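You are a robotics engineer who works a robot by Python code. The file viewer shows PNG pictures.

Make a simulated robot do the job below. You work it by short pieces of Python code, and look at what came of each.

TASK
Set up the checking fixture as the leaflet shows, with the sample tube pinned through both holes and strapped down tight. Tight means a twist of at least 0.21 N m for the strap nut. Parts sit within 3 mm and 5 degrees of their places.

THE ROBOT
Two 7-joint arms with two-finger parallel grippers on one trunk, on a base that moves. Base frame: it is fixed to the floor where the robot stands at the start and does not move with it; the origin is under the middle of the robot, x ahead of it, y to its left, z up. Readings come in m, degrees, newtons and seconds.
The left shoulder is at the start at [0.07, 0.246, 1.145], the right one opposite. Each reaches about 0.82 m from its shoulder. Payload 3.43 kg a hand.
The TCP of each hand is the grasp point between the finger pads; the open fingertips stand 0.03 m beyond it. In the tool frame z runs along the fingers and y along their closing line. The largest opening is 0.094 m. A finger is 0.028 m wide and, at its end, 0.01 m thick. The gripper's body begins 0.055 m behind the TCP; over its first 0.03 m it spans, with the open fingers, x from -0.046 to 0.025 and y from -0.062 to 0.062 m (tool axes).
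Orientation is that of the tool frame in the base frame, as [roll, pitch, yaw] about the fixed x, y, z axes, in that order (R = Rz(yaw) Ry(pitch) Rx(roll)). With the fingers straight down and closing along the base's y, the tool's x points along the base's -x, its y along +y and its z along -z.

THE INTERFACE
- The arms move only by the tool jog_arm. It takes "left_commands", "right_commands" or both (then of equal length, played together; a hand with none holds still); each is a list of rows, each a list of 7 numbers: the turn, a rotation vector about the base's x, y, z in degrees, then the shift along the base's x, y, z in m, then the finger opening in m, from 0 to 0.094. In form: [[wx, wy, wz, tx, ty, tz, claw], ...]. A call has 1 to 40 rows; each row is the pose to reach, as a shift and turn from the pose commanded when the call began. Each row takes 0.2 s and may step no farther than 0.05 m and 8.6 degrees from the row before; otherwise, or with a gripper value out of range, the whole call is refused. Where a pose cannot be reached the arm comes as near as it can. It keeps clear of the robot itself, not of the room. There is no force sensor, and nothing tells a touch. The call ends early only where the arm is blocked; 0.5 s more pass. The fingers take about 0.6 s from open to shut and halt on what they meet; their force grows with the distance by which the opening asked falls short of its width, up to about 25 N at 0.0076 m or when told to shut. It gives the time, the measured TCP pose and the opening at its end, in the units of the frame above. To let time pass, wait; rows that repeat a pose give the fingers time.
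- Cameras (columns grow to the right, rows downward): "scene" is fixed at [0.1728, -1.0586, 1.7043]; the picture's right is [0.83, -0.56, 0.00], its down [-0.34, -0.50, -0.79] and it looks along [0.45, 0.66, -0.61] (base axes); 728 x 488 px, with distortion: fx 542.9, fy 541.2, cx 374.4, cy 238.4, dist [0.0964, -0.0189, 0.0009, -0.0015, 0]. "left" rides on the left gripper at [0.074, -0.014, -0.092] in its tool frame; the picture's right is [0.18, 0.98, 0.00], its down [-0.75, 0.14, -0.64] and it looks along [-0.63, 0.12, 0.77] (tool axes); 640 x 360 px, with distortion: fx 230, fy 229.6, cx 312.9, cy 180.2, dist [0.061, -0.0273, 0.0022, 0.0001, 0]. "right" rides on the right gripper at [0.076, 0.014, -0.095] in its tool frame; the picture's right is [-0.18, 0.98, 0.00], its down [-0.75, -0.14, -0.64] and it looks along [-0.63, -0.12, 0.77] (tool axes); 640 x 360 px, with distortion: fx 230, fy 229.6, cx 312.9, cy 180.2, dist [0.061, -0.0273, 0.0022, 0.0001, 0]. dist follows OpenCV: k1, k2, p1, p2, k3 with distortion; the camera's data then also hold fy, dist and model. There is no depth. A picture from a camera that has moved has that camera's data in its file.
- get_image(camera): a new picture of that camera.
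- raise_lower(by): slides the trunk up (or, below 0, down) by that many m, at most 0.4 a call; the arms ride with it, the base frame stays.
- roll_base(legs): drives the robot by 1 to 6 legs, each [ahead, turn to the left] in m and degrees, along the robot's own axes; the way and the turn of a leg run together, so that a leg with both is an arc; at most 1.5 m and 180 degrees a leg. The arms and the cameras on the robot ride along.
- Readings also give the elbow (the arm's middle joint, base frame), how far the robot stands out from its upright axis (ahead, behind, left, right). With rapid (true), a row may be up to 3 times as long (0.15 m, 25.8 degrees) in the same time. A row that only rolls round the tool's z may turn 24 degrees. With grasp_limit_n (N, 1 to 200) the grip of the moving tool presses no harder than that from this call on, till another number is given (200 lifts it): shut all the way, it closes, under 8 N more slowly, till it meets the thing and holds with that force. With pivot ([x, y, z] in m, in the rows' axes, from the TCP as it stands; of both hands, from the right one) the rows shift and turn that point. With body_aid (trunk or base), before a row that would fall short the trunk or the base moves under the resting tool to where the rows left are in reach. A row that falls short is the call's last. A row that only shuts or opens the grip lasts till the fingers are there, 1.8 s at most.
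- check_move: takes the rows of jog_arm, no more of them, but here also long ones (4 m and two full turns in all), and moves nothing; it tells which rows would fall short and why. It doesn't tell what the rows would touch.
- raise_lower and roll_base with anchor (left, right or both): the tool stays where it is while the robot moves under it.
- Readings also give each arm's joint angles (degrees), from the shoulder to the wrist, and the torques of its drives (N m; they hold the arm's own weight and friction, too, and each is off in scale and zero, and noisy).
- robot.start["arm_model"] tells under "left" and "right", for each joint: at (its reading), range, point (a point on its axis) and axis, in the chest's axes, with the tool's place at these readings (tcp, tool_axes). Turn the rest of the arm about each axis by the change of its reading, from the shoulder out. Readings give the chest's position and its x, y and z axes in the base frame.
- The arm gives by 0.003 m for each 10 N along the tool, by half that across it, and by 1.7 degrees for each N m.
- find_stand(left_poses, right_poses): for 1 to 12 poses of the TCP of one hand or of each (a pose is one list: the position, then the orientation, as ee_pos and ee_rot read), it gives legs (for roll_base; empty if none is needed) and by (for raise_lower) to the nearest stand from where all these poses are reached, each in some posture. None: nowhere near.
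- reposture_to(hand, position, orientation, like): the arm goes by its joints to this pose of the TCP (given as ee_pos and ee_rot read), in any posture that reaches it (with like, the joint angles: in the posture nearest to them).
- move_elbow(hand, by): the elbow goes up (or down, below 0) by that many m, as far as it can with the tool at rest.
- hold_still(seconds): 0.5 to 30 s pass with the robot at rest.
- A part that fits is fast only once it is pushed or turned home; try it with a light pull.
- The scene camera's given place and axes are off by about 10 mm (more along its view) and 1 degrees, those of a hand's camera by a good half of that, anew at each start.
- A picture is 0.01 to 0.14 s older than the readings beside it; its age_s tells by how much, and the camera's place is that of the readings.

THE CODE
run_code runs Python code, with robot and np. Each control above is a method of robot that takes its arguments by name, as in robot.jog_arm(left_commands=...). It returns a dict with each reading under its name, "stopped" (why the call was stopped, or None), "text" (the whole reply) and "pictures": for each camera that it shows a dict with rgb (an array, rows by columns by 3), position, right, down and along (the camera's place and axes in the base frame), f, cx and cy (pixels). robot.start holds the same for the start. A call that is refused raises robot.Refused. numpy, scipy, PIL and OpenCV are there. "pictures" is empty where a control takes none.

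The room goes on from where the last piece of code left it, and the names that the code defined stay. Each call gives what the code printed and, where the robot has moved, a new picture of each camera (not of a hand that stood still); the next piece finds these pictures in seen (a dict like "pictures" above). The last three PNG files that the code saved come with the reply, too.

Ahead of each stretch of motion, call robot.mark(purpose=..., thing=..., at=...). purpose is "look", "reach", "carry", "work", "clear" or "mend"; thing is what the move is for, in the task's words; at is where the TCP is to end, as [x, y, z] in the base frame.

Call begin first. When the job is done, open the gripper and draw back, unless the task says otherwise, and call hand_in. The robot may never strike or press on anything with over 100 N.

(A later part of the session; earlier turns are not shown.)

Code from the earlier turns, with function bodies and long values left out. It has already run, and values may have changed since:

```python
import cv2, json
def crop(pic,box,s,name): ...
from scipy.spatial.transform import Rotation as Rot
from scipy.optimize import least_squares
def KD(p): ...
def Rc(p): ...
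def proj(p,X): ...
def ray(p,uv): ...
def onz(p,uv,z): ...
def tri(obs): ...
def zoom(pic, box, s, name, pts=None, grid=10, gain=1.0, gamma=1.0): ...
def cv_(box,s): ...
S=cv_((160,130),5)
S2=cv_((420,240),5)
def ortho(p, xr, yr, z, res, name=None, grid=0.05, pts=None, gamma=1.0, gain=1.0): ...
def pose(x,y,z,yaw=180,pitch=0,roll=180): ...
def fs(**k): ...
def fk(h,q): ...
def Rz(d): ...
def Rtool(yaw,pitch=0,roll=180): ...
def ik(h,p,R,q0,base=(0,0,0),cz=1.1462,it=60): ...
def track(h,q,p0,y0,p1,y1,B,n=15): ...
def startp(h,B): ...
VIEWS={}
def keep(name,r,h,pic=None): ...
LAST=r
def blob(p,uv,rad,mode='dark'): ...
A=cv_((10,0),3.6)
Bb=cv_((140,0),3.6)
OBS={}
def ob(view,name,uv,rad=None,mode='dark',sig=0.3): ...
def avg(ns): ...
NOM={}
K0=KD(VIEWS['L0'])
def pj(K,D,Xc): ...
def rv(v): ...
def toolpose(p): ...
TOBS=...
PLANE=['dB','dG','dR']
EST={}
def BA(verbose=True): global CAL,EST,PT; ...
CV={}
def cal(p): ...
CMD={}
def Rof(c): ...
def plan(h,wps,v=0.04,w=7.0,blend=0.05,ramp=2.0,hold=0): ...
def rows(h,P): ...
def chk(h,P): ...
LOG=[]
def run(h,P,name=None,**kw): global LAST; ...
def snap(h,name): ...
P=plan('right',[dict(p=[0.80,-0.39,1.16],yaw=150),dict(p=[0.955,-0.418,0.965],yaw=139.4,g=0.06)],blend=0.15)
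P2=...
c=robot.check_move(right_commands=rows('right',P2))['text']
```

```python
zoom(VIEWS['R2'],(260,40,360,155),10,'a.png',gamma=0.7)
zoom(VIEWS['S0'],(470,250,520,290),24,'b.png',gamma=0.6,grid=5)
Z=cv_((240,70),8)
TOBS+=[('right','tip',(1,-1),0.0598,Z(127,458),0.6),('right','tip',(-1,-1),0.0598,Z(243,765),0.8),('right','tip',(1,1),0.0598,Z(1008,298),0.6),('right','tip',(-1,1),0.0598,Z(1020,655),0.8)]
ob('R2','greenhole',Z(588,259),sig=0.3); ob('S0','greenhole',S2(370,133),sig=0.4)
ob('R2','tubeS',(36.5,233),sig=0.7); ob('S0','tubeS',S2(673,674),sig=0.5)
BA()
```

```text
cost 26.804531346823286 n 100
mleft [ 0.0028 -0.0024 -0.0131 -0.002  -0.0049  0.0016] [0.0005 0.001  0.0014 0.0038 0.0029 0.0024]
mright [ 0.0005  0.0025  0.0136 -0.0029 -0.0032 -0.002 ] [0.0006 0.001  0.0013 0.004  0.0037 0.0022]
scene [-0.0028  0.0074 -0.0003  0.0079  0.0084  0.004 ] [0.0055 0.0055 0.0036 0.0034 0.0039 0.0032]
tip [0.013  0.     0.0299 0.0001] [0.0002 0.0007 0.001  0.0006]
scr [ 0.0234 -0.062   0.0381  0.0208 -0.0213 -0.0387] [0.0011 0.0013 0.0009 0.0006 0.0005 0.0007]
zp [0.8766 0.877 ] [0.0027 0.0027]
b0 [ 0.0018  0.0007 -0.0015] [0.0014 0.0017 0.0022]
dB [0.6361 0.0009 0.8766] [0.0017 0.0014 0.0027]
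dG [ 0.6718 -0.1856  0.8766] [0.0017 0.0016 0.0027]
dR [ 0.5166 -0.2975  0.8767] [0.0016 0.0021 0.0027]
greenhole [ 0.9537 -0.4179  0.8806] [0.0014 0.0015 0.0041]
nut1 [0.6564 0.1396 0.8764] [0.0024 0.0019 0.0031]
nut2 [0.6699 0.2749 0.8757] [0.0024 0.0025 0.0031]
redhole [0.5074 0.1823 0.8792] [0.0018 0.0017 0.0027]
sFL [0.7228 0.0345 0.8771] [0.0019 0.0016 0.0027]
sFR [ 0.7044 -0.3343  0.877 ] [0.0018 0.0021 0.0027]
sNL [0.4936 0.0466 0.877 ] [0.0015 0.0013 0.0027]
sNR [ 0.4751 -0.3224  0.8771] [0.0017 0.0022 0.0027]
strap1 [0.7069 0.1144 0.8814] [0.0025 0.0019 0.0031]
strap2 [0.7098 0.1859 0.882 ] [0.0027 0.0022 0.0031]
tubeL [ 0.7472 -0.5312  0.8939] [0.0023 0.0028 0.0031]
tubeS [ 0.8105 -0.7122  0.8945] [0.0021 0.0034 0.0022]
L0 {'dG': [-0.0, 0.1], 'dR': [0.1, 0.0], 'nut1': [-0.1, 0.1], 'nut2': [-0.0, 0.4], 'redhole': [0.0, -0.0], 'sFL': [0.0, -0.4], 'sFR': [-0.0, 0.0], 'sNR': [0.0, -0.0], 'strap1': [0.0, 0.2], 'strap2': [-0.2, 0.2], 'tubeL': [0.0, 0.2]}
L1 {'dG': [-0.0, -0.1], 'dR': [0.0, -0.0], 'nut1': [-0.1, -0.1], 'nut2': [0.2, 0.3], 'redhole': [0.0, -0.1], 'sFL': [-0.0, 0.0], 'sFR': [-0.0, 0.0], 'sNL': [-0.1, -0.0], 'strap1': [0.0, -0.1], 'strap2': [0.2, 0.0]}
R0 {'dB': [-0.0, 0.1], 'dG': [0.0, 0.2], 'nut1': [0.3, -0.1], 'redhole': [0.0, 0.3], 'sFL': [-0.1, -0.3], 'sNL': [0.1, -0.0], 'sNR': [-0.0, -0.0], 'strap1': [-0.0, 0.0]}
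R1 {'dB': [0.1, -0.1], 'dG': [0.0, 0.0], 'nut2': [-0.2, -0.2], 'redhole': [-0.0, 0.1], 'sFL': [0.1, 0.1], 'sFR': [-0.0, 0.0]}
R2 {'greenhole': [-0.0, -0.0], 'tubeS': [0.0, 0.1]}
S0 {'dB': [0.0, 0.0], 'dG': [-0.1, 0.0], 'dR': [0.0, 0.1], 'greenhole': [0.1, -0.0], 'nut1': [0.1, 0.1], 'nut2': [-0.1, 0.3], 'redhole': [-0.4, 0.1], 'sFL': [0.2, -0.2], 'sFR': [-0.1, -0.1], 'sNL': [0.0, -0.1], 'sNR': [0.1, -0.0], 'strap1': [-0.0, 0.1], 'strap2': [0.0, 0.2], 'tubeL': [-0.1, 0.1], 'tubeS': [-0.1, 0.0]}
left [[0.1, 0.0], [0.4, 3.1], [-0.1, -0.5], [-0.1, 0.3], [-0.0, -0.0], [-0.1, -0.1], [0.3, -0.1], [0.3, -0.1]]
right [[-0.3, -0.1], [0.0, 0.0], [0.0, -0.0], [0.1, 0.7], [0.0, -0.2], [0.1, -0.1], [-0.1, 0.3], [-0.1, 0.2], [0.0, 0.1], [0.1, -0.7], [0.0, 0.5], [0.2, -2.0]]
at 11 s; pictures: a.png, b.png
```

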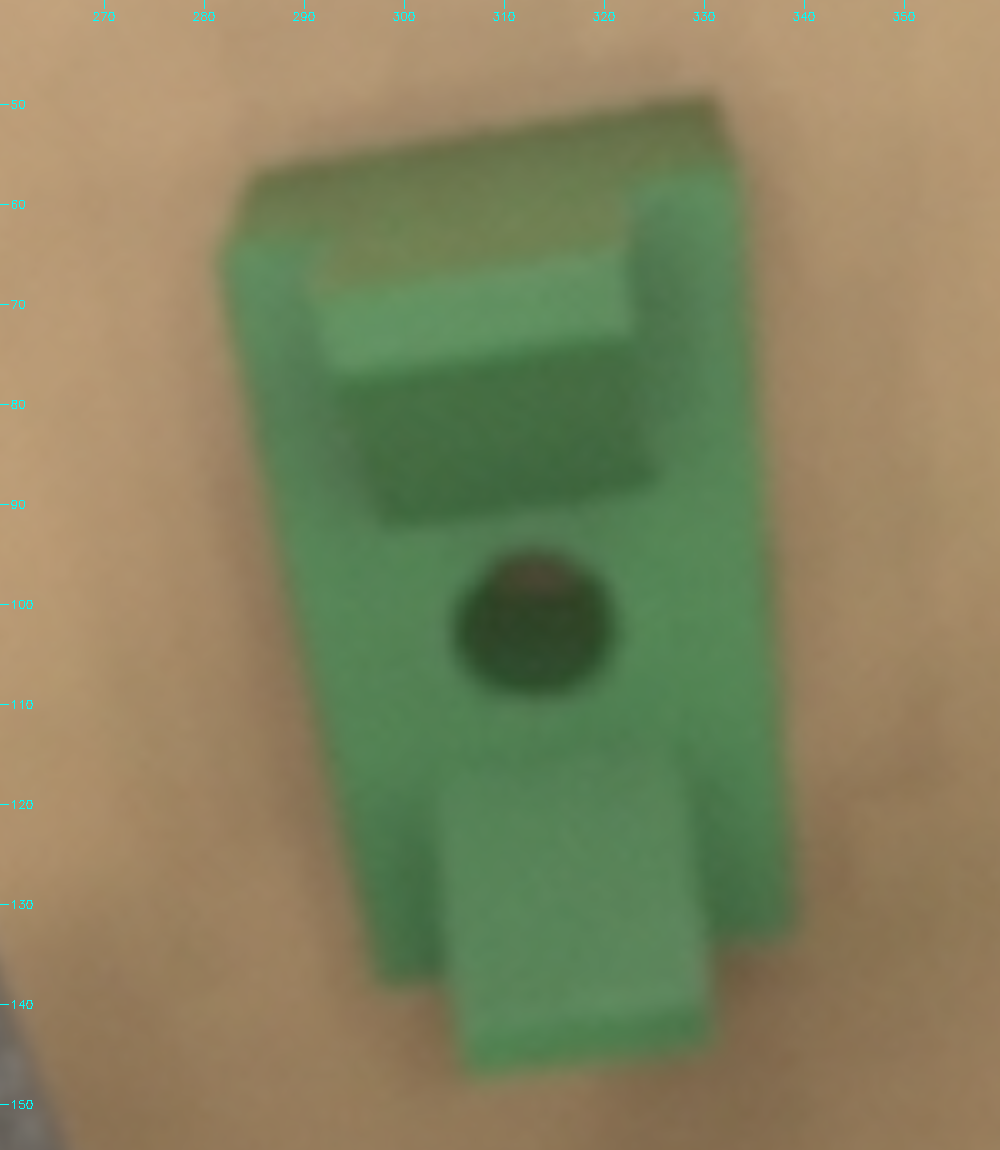

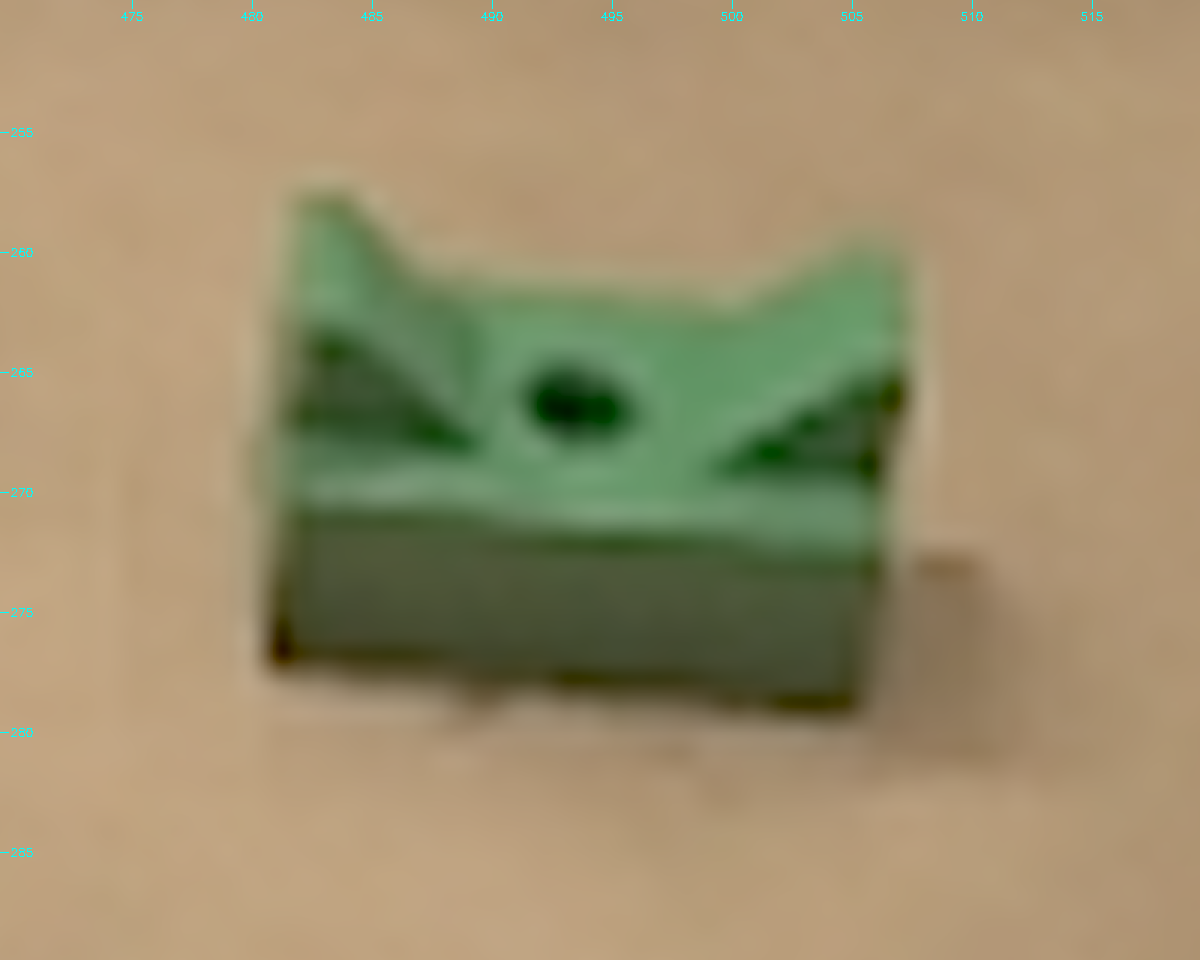

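```python
Z=cv_((260,40),10);Z2=cv_((470,250),24)
def sadpts(d):
    a,b,hb,c,ht,x1,x2=d[:7]
    return np.array([[a,-b,0],[a,b,0],[a,-b,hb],[a,b,hb],[-a,-b,hb],[-a,b,hb],[a,-c,ht],[a,c,ht],[x2,-c,ht],[x2,c,ht],[x1,-c,hb],[x1,c,hb],[-x1,-c,hb],[-x1,c,hb],[-x2,-c,ht],[-x2,c,ht],[-a,-c,ht],[-a,c,ht],[0,0,hb]])*[1,-1,1]
U=np.array([Z(*q) for q in [(250,176),(715,95),(216,250),(741,172),(380,988),(797,932),(308,297),(627,248),(328,382),(634,334),(385,531),(660,483),(436,775),(680,740),(463,1043),(712,1005),(470,1081),(714,1043),(534,623)]])
US=np.array([Z2(*q) for q in [(268,668),(860,712),(285,510),(882,558),(578,405)]])
def f(x):
    W=sadpts(x[4:])@Rz(x[3]).T+x[:3]; a,b,hb=x[4:7]
    W2=np.array([[a,b,0],[-a,b,0],[a,b,hb],[-a,b,hb],[0,0,hb]])@Rz(x[3]).T+x[:3]
    return np.r_[(proj(CV['R2'],W)-U).ravel(),(proj(CV['S0'],W2)-US).ravel()]
s=least_squares(f,[0.954,-0.418,0.86,139,0.028,0.018,0.02,0.01,0.033,0.01,0.024],x_scale=[1,1,1,1000,1,1,1,1,1,1,1]);print(s.x,s.fun.round(1))
print(np.sqrt(np.diag(np.linalg.inv(s.jac.T@s.jac)))*0.3)
GX=s.x.copy(); print(CV['R2']['position'],CV['R2'].get('tp'),EST['vR2'])
```

```text
[  0.9544  -0.4184   0.8581 137.3612   0.0287   0.0177   0.0218   0.0099   0.0378   0.0096   0.0243] [-0.1  0.   0.4  0.1  0.2  0.5 -0.4 -0.4  0.2  0.4  0.3  0.5  0.4  0.7 -0.1  0.5 -0.1 -0.3  0.1 -0.5  0.  -0.9 -0.7 -0.2 -0.4 -0.7  0.1 -0.7 -0.5 -0.8 -0.1
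 -0.3 -0.2  0.2  0.3  0.8  0.4  0.8 -0.2 -0.1  0.3  0.4  0.2 -0.6  0.8 -0.3  0.4  0. ]
[0.0001 0.0001 0.0005 0.1063 0.0001 0.0001 0.0005 0.0001 0.0005 0.0001 0.0001]
[ 0.9124 -0.3652  1.051 ] [ 0.9546 -0.417   0.9653] [ 0.      0.      0.     -0.0001  0.0001  0.0003]
at 11 s; pictures: none, as the robot has not moved
```

```python
robot.mark(purpose='reach',thing='green saddle',at=[0.9544,-0.4184,0.894])
P=plan('right',[dict(p=[0.9544,-0.4184,0.93],yaw=137.4),dict(p=[0.9544,-0.4184,0.894])],v=0.025)
g=P[-1].copy();g[6]=0.0
P=np.r_[P,[P[-1]],[g]]
run('right',P,'R3')
zoom(VIEWS['R3'],(240,70,400,215),7,'a.png',gamma=0.7)
```

```text
t 13.3 cmd [  0.9544  -0.4184   0.894  137.4      0.       0.       0.    ] err mm [-0.4 -0.5 -0.2] rot [-0.  0.  0.] w 0.0356
  q [94.7, 39.9, 62.0, 41.1, 84.3, 91.6, -149.3] tq [15.12, -1.88, 5.5, -2.87, -0.01, 0.0, 0.0] el [0.6277, -0.4752, 1.1518]
at 13 s; pictures: scene, right, a.png
```

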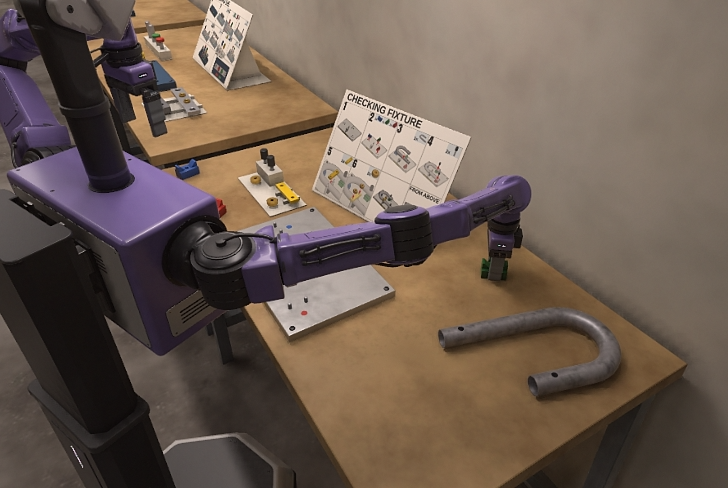

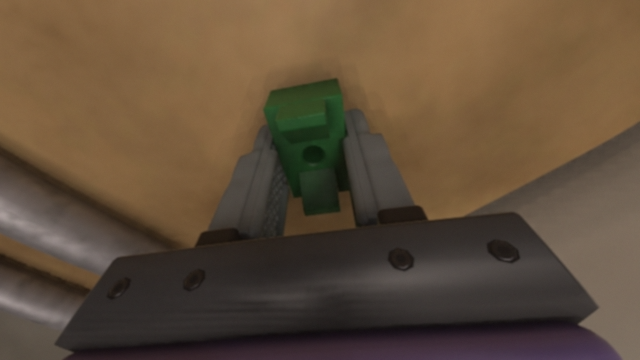

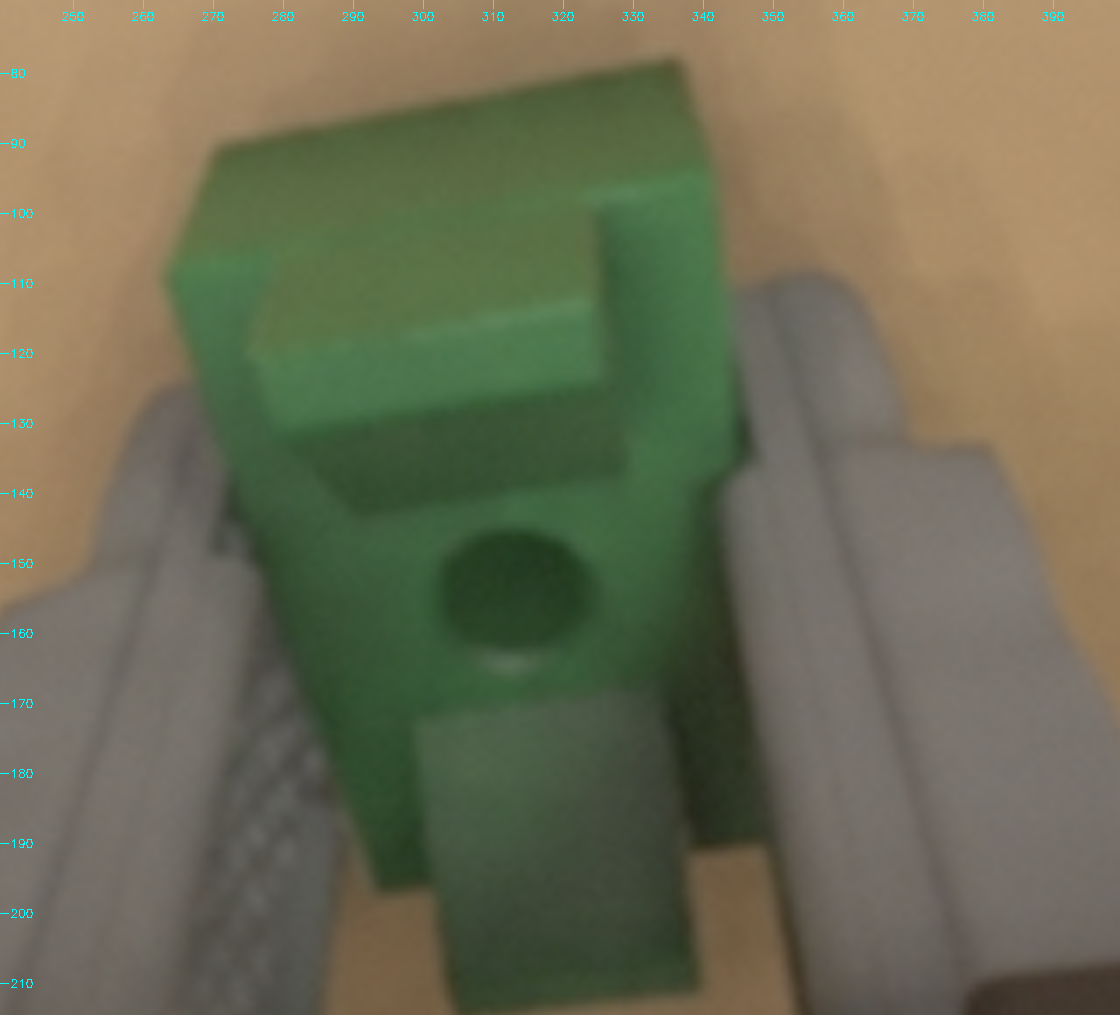

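```python
print(onz(CV['R1'],[Bb(485,333),Bb(480,402),Bb(766,268),Bb(840,282)],0.879))
robot.mark(purpose='carry',thing='green saddle',at=[0.672,-0.155,0.913])
P=plan('right',[dict(p=[0.9544,-0.4184,0.98],b=0.06),dict(p=[0.80,-0.27,0.99],yaw=162,b=0.1),dict(p=[0.706,-0.157,0.982],yaw=177.2)])
run('right',P,'R4')
zoom(VIEWS['R4'],(240,0,400,130),8,'a.png',gamma=0.9)
```

```text
[[ 0.654  -0.1547  0.879 ]
 [ 0.692  -0.157   0.879 ]
 [ 0.605  -0.0165  0.879 ]
 [ 0.6072  0.0218  0.879 ]]
t 16.4 cmd [  0.706  -0.157   0.982 177.2     0.      0.      0.   ] err mm [-1.5 -1.   1. ] rot [-0.09  0.11 -0.4 ] w 0.0353
  q [111.8, 39.3, 69.8, 106.0, 75.6, 95.9, -125.8] tq [12.43, -1.95, 10.3, -2.14, 0.16, -0.06, 0.02] el [0.6184, -0.4795, 1.2259]
at 16 s; pictures: scene, right, a.png
```

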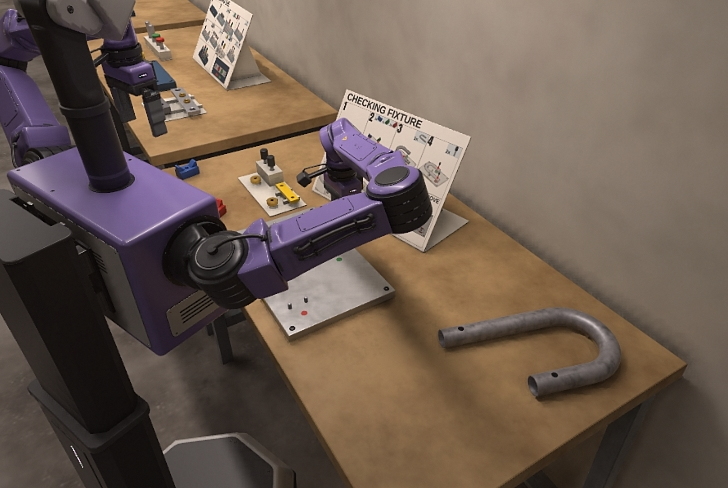

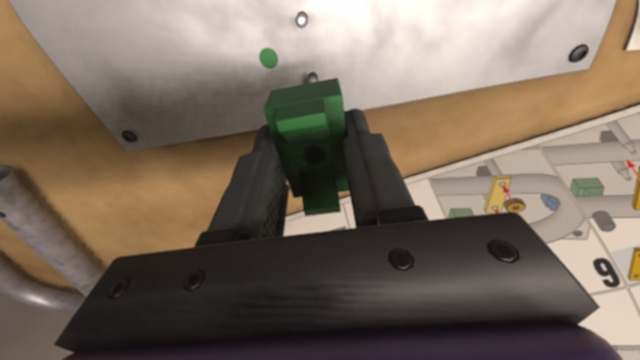

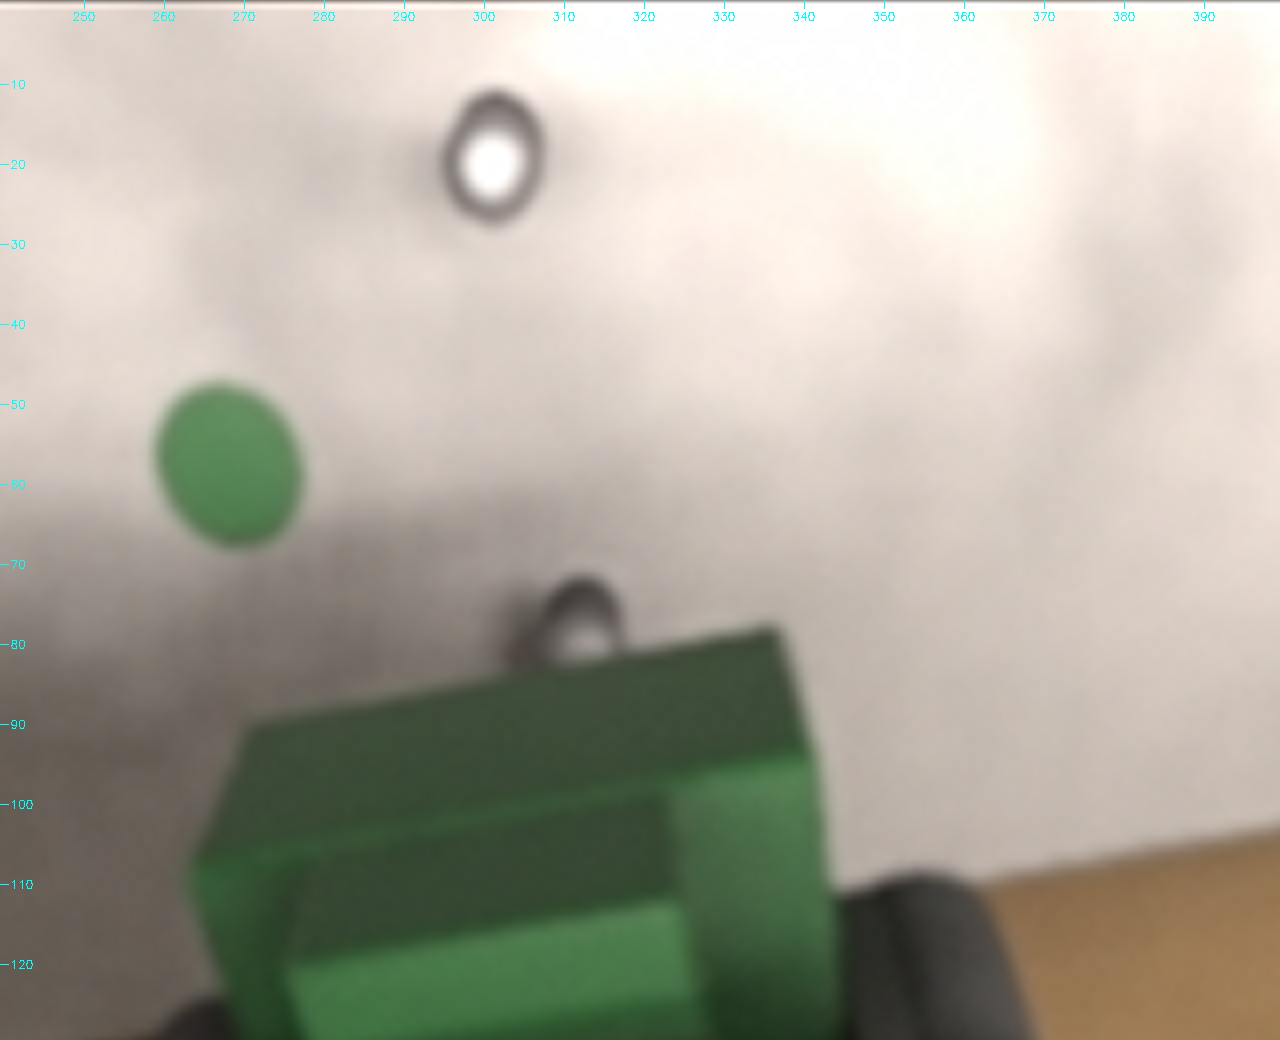

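```python
from scipy.ndimage import map_coordinates, gaussian_filter
def seg(a,b,n=8,m=0.12):
    a=np.array(a,float);b=np.array(b,float);t=np.linspace(m,1-m,n)[:,None];return a+(b-a)*t,np.tile((b-a)/np.linalg.norm(b-a),(n,1))
def arc(c,r,a0=0,a1=360,n=20,R=np.eye(3)):
    t=np.radians(np.linspace(a0,a1,n,endpoint=(a1-a0)<360));return np.array(c)+r*np.c_[np.cos(t),np.sin(t),0*t]@R.T,np.c_[-np.sin(t),np.cos(t),0*t]@R.T
def sil(c0,c1,r,cam,n=6,sides=(1,-1),m=0.1):
    c0=np.array(c0,float);c1=np.array(c1,float);ax=(c1-c0)/np.linalg.norm(c1-c0);d=cam-c0;d=d-ax*(d@ax);L=np.linalg.norm(d);d/=L;e=np.cross(ax,d);k=min(r/L,0.99)
    return [seg(c0+r*(k*d+s*np.sqrt(1-k*k)*e),c1+r*(k*d+s*np.sqrt(1-k*k)*e),n,m) for s in sides]
def az(c,cam): return np.degrees(np.arctan2(cam[1]-c[1],cam[0]-c[0]))
def cat(E): return np.concatenate([e[0] for e in E]),np.concatenate([e[1] for e in E])
def pr(p,X): return pj(*KD(p),(np.atleast_2d(X)-p['position'])@Rc(p))
def findedges(p,X,T,rng):
    a=(p['rgb'].astype(float)/255)**EG*255
    u=pr(p,X);t=pr(p,X+T*1e-4)-u;t/=np.linalg.norm(t,axis=1)[:,None];n=np.c_[-t[:,1],t[:,0]]
    s=np.arange(-rng-1,rng+1.01,0.1); pf=0
    for o in (-0.7,0,0.7):
        q=u[:,None]+n[:,None]*s[None,:,None]+o*t[:,None]
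        pf=pf+np.stack([map_coordinates(a[...,c],[q[...,1],q[...,0]],order=3,mode='nearest') for c in range(3)],-1)/3
    g=np.linalg.norm(pf[:,20:]-pf[:,:-20],axis=2);sm=s[10:-10]
    k=(g*np.exp(-0.5*(sm/(rng*1.2))**2)).argmax(1); off=np.zeros(len(u));gm=np.zeros(len(u))
    for i in range(len(u)):
        j=k[i]
        while 0<j<len(sm)-1 and max(g[i,j-1],g[i,j+1])>g[i,j]: j+=1 if g[i,j+1]>g[i,j-1] else -1
        off[i]=sm[j];gm[i]=g[i,j] if 0<j<len(sm)-1 else 0
    H,W=a.shape[:2];gm[(u[:,0]<2)|(u[:,1]<2)|(u[:,0]>W-3)|(u[:,1]>H-3)]=0
    return u+n*off[:,None],n,np.clip((gm-4)/14,0,1)
EG=1.0
def efit(model,x0,views,sig,rngs=(3,2,1.5,1.2),extra=None,quiet=False):
    x0=np.array(x0,float);sig=np.array(sig,float);y=np.zeros(len(x0))
    for rng in rngs:
        Fd=[findedges(p,*cat(model(x0+y*sig,p)),rng) for p in views]
        def res(y):
            x=x0+y*sig
            o=[((pr(p,cat(model(x,p))[0])-e)*n).sum(1)*w/0.4 for p,(e,n,w) in zip(views,Fd)]
            return np.concatenate(o+[y]+([extra(x)] if extra else []))
        s=least_squares(res,y,loss='soft_l1');y=s.x
    ne=sum(len(f[0]) for f in Fd);sd=np.sqrt(np.diag(np.linalg.inv(s.jac.T@s.jac)))*sig
    if not quiet: print('fit',x0+y*sig,'\n  sd',sd,'rms px %.2f'%(0.4*np.sqrt(np.mean(s.fun[:ne]**2))),'used',int(sum((f[2]>0).sum() for f in Fd)),'/',ne)
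    return x0+y*sig
def show(p,E,name,pad=12,s=None,gamma=0.7,gain=1.0):
    u=pr(p,cat(E)[0]);x0,y0=np.maximum(u.min(0)-pad,0).astype(int);x1,y1=np.minimum(u.max(0)+pad,p['rgb'].shape[1::-1]).astype(int)
    zoom(p,(x0,y0,x1,y1),s or min(1100/(x1-x0),900/(y1-y0),16),name,pts=u,gamma=gamma,gain=gain)
def toolview(n):
    p=dict(VIEWS[n]);t,R=CAL[p['cam']];p.update(position=t,right=R[:,0],down=R[:,1],along=R[:,2]);return p
def sadE(d,held=False):
    a,b,hb,c,ht,x1,x2,rh,aw=d
    E=[seg([a,-b,0],[a,b,0],14),seg([aw,-c,ht],[aw,c,ht]),seg([x2,-c,ht],[x2,c,ht]),seg([x1,-c,hb],[x1,c,hb],6,0.2),seg([-aw,-c,ht],[-aw,c,ht]),arc([0,0,hb],rh)]
    for s in (1,-1):
        E+=[seg([a,s*b,0],[a,s*b,hb],5,0.2),seg([a,s*b,hb],[0.012 if held else -a,s*b,hb],6 if held else 12),seg([-x1,s*c,hb],[-x2,s*c,ht],6),seg([a,s*b,hb],[a,s*(c+0.001),hb],3,0.25),seg([-a,s*b,hb],[-a,s*(c+0.003),hb],2,0.3)]
    return E
def xf(E,t,R): return [(X@R.T+t,T@R.T) for X,T in E]
F=np.diag([1.,-1,-1])
def inhand(x): return x[:3],F@Rot.from_euler('xyz',x[3:6],degrees=True).as_matrix()
ob('R4','dG',(268.2,57.5),13,'g',0.2);ob('R4','sFR',(129,136),10);ob('R4','sFL',(578,53),13)
BA(False)
# saddle: joint fit of R2 (on table) and R3, R4 (in hand)
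tv3,tv4=toolview('R3'),toolview('R4');tv3['k']=tv4['k']=1
def m(x,p):
    if p.get('k'): return xf(sadE(x[10:],True),*inhand(x))
    return xf(sadE(x[10:]),x[6:9],Rz(x[9]))
d0=[0.0287,0.0178,0.022,0.01,0.038,0.0096,0.0243,0.0056,0.0285]
xs=efit(m,[0,0,0.036,0,0,0,*GX[:4],*d0],[CV['R2'],tv3,tv4],[0.003,0.003,0.003,0.5,0.5,2,0.003,0.003,0.003,2,0.002,0.0003,0.002,0.002,0.002,0.002,0.002,0.002,0.002],extra=lambda x:[(0.894-x[2]-x[8])/0.0005])
SD=xs[10:].copy();HG=xs[:6].copy()
show(tv4,m(xs,tv4),'a.png',gamma=0.5);show(CV['R2'],m(xs,CV['R2']),'b.png')
for n in ('dG','dR','dB','sFL','sFR','sNL','sNR'):print(n,PT[n])
print(EST['vR4'])
```

```text
cost 28.40980511872265 n 106
mleft [ 0.0027 -0.0024 -0.0131 -0.0023 -0.0044  0.0018] [0.0005 0.0009 0.0014 0.0028 0.0024 0.0022]
mright [ 0.0006  0.0024  0.0137 -0.0036 -0.0035 -0.0024] [0.0004 0.0009 0.0013 0.003  0.0027 0.0022]
scene [-0.0023  0.0085 -0.0003  0.0085  0.0082  0.0041] [0.0049 0.0044 0.0032 0.0032 0.0036 0.003 ]
tip [ 0.013  -0.      0.0299  0.    ] [0.0002 0.0007 0.001  0.0006]
scr [ 0.0233 -0.0618  0.0382  0.0209 -0.0214 -0.0388] [0.0011 0.0013 0.0008 0.0006 0.0004 0.0007]
zp [0.8759 0.8763] [0.0018 0.0017]
b0 [ 0.0016  0.001  -0.0015] [0.0013 0.0017 0.0022]
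fit [ -0.0009  -0.0003   0.0387  -0.0051   0.1995  -0.1271   0.9543  -0.4185   0.8559 137.2821   0.0286   0.0179   0.0237   0.0098   0.0395   0.0086   0.0239
   0.0057   0.0288] 
  sd [0.0006 0.0002 0.0012 0.2968 0.1429 0.1443 0.0004 0.0005 0.0017 0.1655 0.0003 0.0002 0.0004 0.0001 0.0005 0.0001 0.0002 0.0001 0.0003] rms px 0.26 used 326 / 336
dG [ 0.6725 -0.1856  0.8759]
dR [ 0.5169 -0.2975  0.8759]
dB [0.6367 0.0012 0.8759]
sFL [0.7236 0.0349 0.8764]
sFR [ 0.7048 -0.3342  0.8763]
sNL [0.4939 0.047  0.8763]
sNR [ 0.4755 -0.3226  0.8763]
[-0.0001 -0.0002  0.0001 -0.0012  0.      0.0005]
at 16 s; pictures: a.png, b.png
```

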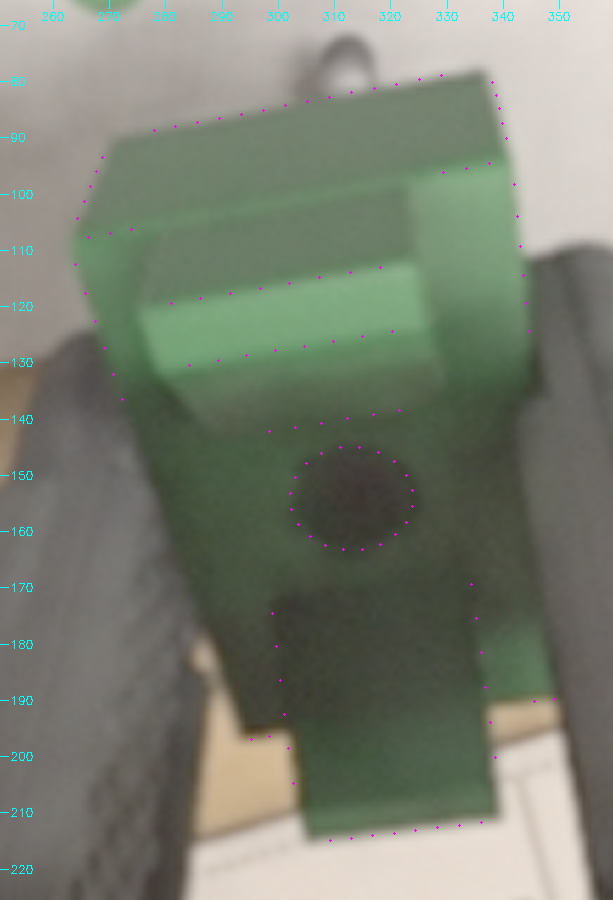

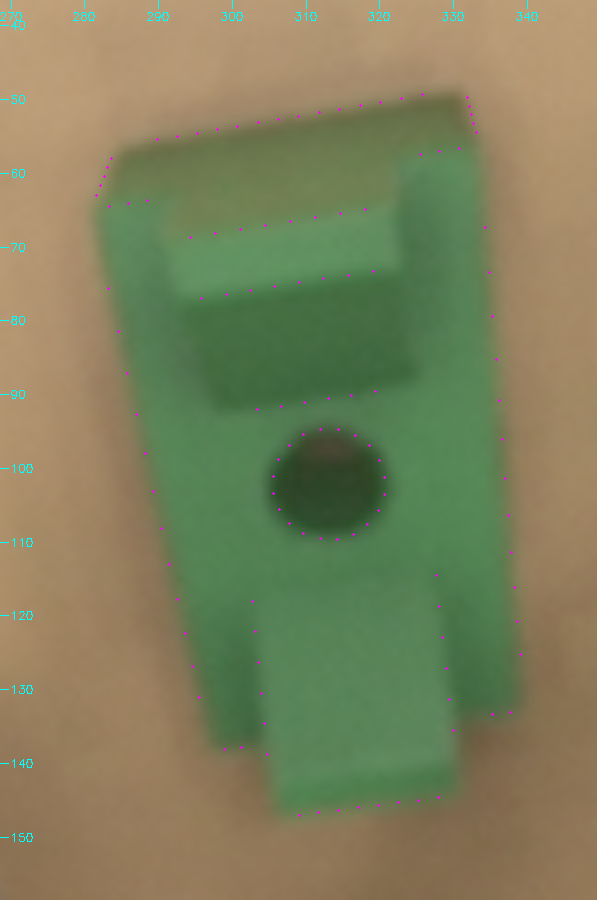

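```python
def plateyaw():
    a=PT['sFL']-PT['sFR']+PT['sNL']-PT['sNR'];return np.degrees(np.arctan2(a[1],a[0]))-90
PY=plateyaw();ZP=EST['zp'][0];print(PY,ZP)
def dowE(c,r,h,ch,cam,top=True,base=True):
    c=np.array(c);a=az(c,cam);E=[]
    if base:E+=[arc(c,r,a-70,a+70,9)]
    if top:E+=sil(c,c+[0,0,h-ch],r,cam,3)+[arc(c+[0,0,h-ch],r,a+110,a+250,9)]
    return E
def m(x,p):
    c=np.array([x[0],x[1],ZP]);d=Rz(x[2])@[x[3],0,0];cam=p['position']
    return dowE(c-d,*x[4:7],cam)+dowE(c+d,*x[4:7],cam,top=p is not CV['R4'])
x=efit(m,[0.674,-0.156,PY,0.019,0.004,0.012,0.0015],[CV['R4']],[0.002,0.002,2,0.001,0.001,0.002,0.0001])
show(CV['R4'],m(x,CV['R4']),'a.png');show(CV['R1'],m(x,CV['R1']),'b.png');show(CV['S0'],m(x,CV['S0']),'c.png')
print(Rz(-PY)@(np.r_[x[:2],ZP]-PT['dG']));XG=x.copy()
```

```text
-2.8824669869161568 0.8759074326897345
fit [ 0.6744 -0.1557 -3.0121  0.0191  0.004   0.0117  0.0015] 
  sd [0.0001 0.0001 0.273  0.0001 0.0001 0.0016 0.0001] rms px 0.12 used 33 / 33
[0.0004 0.03   0.    ]
at 16 s; pictures: a.png, b.png, c.png
```

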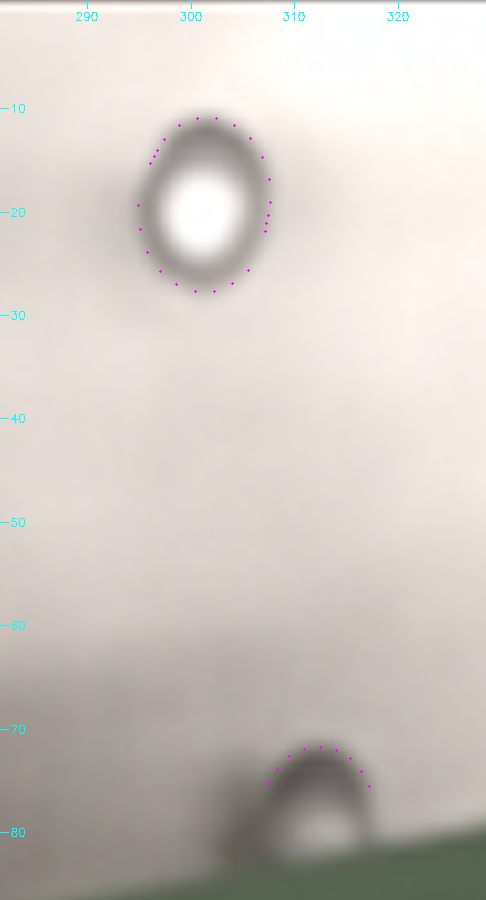

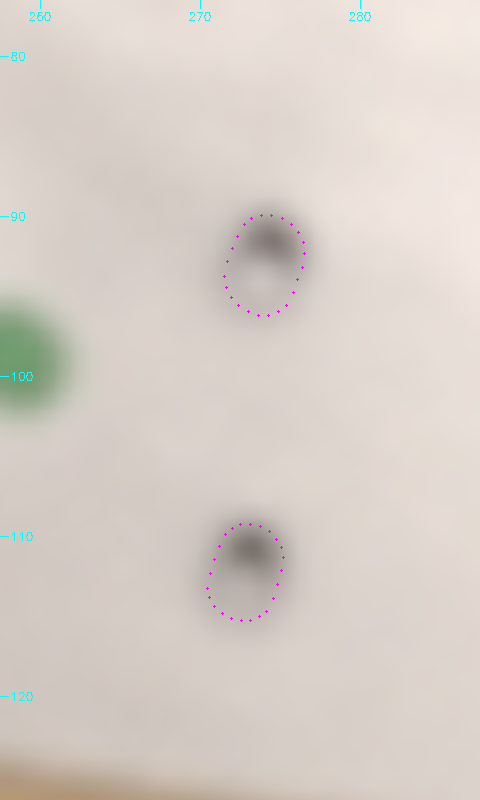

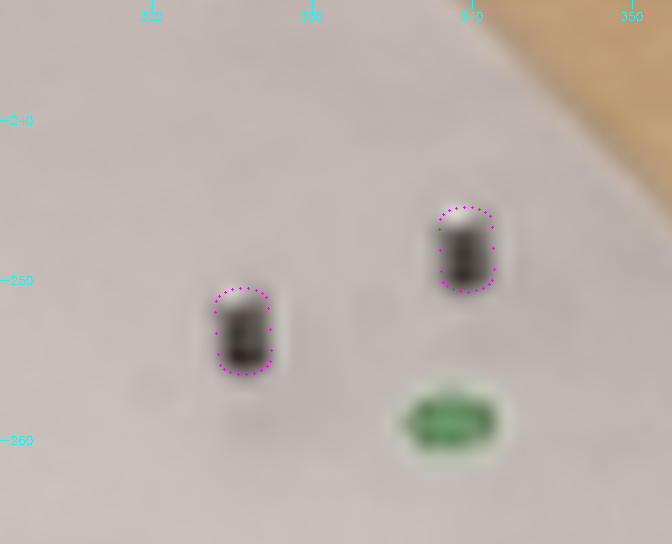

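```python
def toolfrom(p):
    mt,mR=CAL[p['cam']];R=Rc(p)@mR.T;return p['position']-R@mt,R
def yawof(R): return np.degrees(np.arctan2(R[1,0],R[0,0]))
def wrap(a,m=360): return (a+m/2)%m-m/2
t,R=toolfrom(CV['R4']);ht,hR=inhand(HG);print('tool',t,yawof(R),'saddle',t+R@ht,yawof(R@hR),(R@hR)[:,2])
TG=np.array([0.6742,-0.1557,ZP])
tgt=TG+[0,0,0.016]-Rtool(180+PY)@ht
off=t-CMD['right'][:3];print(off,tgt)
P=plan('right',[dict(p=tgt+[0,0,0.025]-off*0.5,yaw=180+PY+0.1),dict(p=tgt-off*0.5)],v=0.025,blend=0.02)
run('right',P,'R5')
```

```text
tool [ 0.7042 -0.158   0.9829] 176.93424481356524 saddle [ 0.705  -0.1585  0.9442] 176.8076634470071 [-0.0023  0.0025  1.    ]
[-0.0018 -0.001   0.0009] [ 0.6734 -0.1554  0.9306]
t 17.8 cmd [  0.6743  -0.1549   0.9301 177.2175   0.       0.       0.    ] err mm [-0.7  0.2  1.1] rot [-0.09  0.11 -0.42] w 0.0353
  q [106.7, 39.3, 67.9, 111.8, 71.8, 89.4, -116.7] tq [12.04, -0.47, 9.75, -0.89, 0.03, -0.05, 0.05] el [0.6237, -0.475, 1.205]
at 18 s; pictures: scene, right
```

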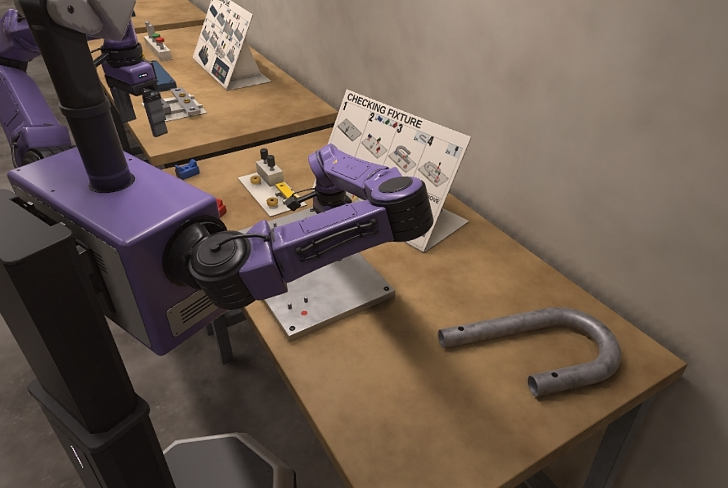

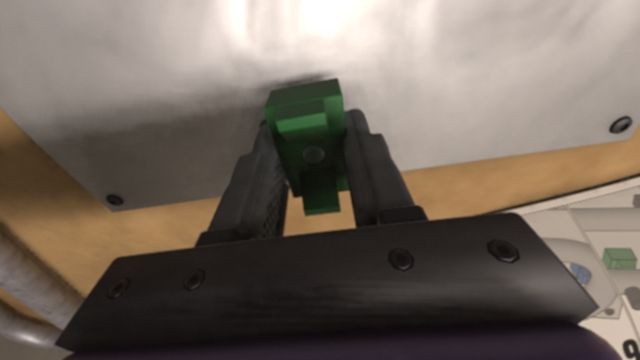

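```python
def discfit(v,n,r=0.007,z=None):
    # edge fit of a round mark on the plate; gives the pixel of its true centre
    p=CV[v];c=PT[n].copy()
    x=efit(lambda x,p:[arc([x[0],x[1],c[2]],x[2],n=28)],[c[0],c[1],r],[p],[0.004,0.004,0.001],rngs=(4,2.5,1.5),quiet=True)
    return pr(p,[x[0],x[1],c[2]])[0],x
for v,n in (('R4','sFR'),('R4','sFL'),('R4','dG'),('R5','sFR'),('R5','sFL')):
    uv,x=discfit(v,n);print(v,n,uv,x,OBS.get((v,n)));OBS[(v,n)]=(uv,0.2)
BA(False)
t,R=toolfrom(CV['R5']);print('tool',t,yawof(R),'saddle',t+R@ht,yawof(R@hR),(R@hR)[:,2]);PY=plateyaw();ZP=EST['zp'][0]
print('target',PT['dG']+Rz(PY)@[0.0002,0.030,0],PY)
show(CV['R5'],[arc(PT['sFL'],0.007)],'a.png');show(CV['R5'],[arc(PT['sFR'],0.007)],'b.png')
```

```text
R4 sFR [129.0785 136.008 ] [ 0.7049 -0.3343  0.0062] (array([129.104 , 135.8322]), 0.3)
R4 sFL [578.1811  53.0535] [0.7235 0.035  0.0063] (array([578.0955,  53.212 ]), 0.3)
R4 dG [268.2446  58.0005] [ 0.6726 -0.1857  0.0068] (array([268.2708,  57.9488]), 0.2)
R5 sFR [114.4004 199.6805] [ 0.7047 -0.3354  0.0064] None
R5 sFL [620.3673 124.7107] [0.7237 0.0365 0.0064] None
cost 29.498737535819984 n 110
mleft [ 0.0028 -0.0024 -0.013  -0.0022 -0.0048  0.0016] [0.0005 0.0009 0.0014 0.0026 0.0024 0.0021]
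mright [ 0.0006  0.0025  0.0137 -0.0032 -0.0038 -0.0026] [0.0004 0.0009 0.0013 0.0028 0.0026 0.0021]
scene [-0.0029  0.0075 -0.0001  0.0081  0.0084  0.0039] [0.0049 0.0042 0.0031 0.0031 0.0036 0.003 ]
tip [ 0.013  -0.      0.0299  0.    ] [0.0002 0.0007 0.001  0.0006]
scr [ 0.0232 -0.0618  0.0381  0.0208 -0.0214 -0.0388] [0.0011 0.0013 0.0008 0.0006 0.0004 0.0007]
zp [0.8765 0.877 ] [0.0017 0.0016]
b0 [ 0.0018  0.001  -0.0015] [0.0013 0.0016 0.0022]
tool [ 0.6734 -0.1553  0.9307] 176.8668376894825 saddle [ 0.6742 -0.1557  0.892 ] 176.74020162033776 [-0.0021  0.0022  1.    ]
target [ 0.6738 -0.1556  0.8765] -2.871557637916382
at 18 s; pictures: a.png, b.png
```

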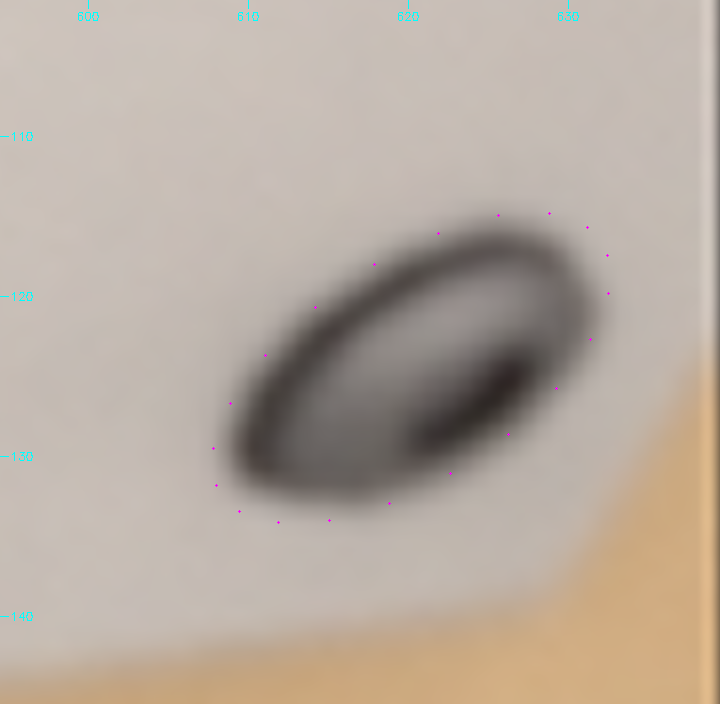

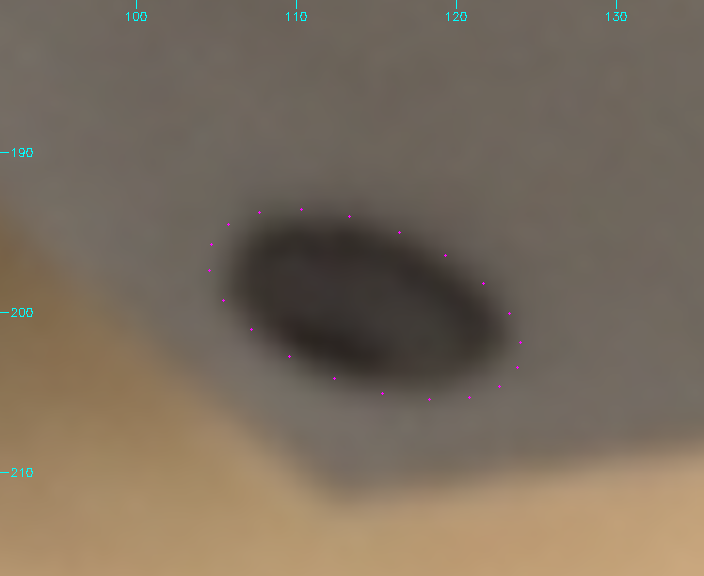

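```python
P=plan('right',[dict(d=[-0.0003,0.0001,-0.017],dyaw=0.3)],v=0.005,ramp=1.5)
run('right',P,'R6')
def locate(v,names):
    for n in names:
        uv,x=discfit(v,n,0.0063 if n[0]=='s' else 0.0068);OBS[(v,n)]=(uv,0.2)
def posefit(v):
    # this view's pose from the known marks, with the reading as prior
    p=VIEWS[v];t0,R0=toolpose(p);mt,mR=CAL[p['cam']];ns=[n for (w,n) in OBS if w==v and n in PT]
    def c(d): R=rv(d[3:])@R0;return t0+d[:3]+R@mt,R@mR
    def res(d):
        C,R=c(d);return np.r_[np.concatenate([(pj(*K0,(PT[n]-C)@R)[0]-OBS[(v,n)][0])/OBS[(v,n)][1] for n in ns]),d/np.r_[[0.0008]*3,[0.002]*3]]
    s=least_squares(res,np.zeros(6),x_scale=0.001,loss='soft_l1',f_scale=2);C,R=c(s.x);q=dict(p);q.update(position=C,right=R[:,0],down=R[:,1],along=R[:,2]);CV[v]=q
    print('posefit',v,'d',(s.x*1000).round(1),'res',s.fun[:-6].round(1));return toolfrom(q)
def heldsaddle(v,x0):
    return efit(lambda x,p:xf(sadE(SD,True),*inhand(x)),x0,[toolview(v)],[0.002,0.001,0.002,1,2,1])
locate('R6',['sFR','sFL']);t,R=posefit('R6');h2=heldsaddle('R6',HG);a,b=inhand(h2)
print('tool',t,'saddle',t+R@a,yawof(R@b),(R@b)[:,2],'ZP',ZP)
```

```text
t 19.1 cmd [  0.674   -0.1548   0.9131 177.5175   0.       0.       0.    ] err mm [-0.9  0.8  1.2] rot [-0.3  -0.09 -0.12] w 0.0353
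  q [105.1, 38.8, 67.0, 111.5, 70.7, 87.5, -116.0] tq [11.73, -0.71, 9.63, -0.52, 0.28, -0.07, 0.0] el [0.6272, -0.4735, 1.1987]
posefit R6 d [-0.6 -0.6  0.6  0.5 -0.1 -2.3] res [-0.2 -0.2  0.   0.1]
fit [-0.001  -0.0005  0.0388  0.4057  0.2117 -0.4203] 
  sd [0.0001 0.0002 0.0001 0.4386 0.0849 0.2241] rms px 0.21 used 101 / 108
tool [ 0.6729 -0.1543  0.9145] saddle [ 0.6739 -0.155   0.8757] 176.8807955786995 [-0.0043  0.0106  0.9999] ZP 0.8765322450369762
at 19 s; pictures: scene, right
```

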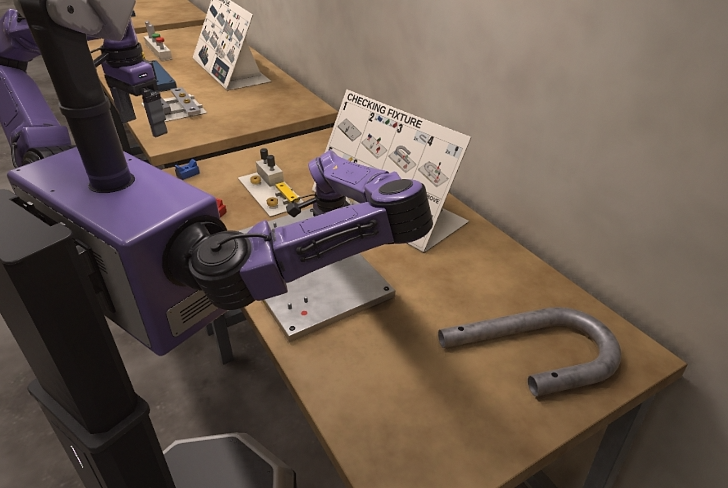

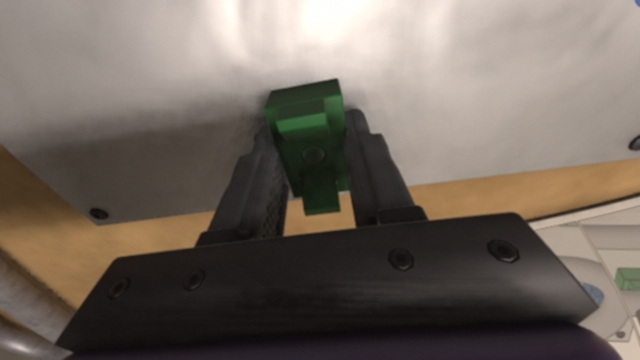

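```python
def release(h,g,press=0.0,n=2):
    c=CMD[h].copy();out=[]
    if press: c[2]-=press;out+=[c.copy(),c.copy()]
    c[6]=g;out+=[c.copy()]*n;return np.array(out)
def chain(h,P,wps,**k):
    old=CMD[h].copy();CMD[h]=P[-1].copy()
    try:Q=plan(h,wps,**k)
    finally:CMD[h]=old
    return np.r_[P,Q]
P=release('right',0.06,press=0.0015,n=1)
P=chain('right',P,[dict(d=[0,0,0.085],b=0.04),dict(p=[0.911,-0.589,1.02],yaw=-19.4,g=0.07)],w=8.3,ramp=1.5)
c=robot.check_move(right_commands=rows('right',P))['text'];print(len(P),c)
if 'every row' in c:
    robot.mark(purpose='clear',thing='green saddle',at=[0.911,-0.589,1.02])
    run('right',P,'R7');snap('scene','S2');zoom(VIEWS['S2'],(270,200,400,300),9,'a.png')
```

```text
30 every row is in reach
t 26.0 cmd [  0.911  -0.589   1.02  -19.4     0.      0.      0.07 ] err mm [-0.4 -0.5  0. ] rot [ 0.07  0.19 -0.1 ] w 0.0699
  q [111.4, 60.2, 64.3, 46.6, 65.3, 113.0, -15.7] tq [12.3, -6.77, 7.02, -1.15, 0.0, -0.07, 0.04] el [0.5771, -0.5709, 1.194]
at 26 s; pictures: scene, right, a.png
```

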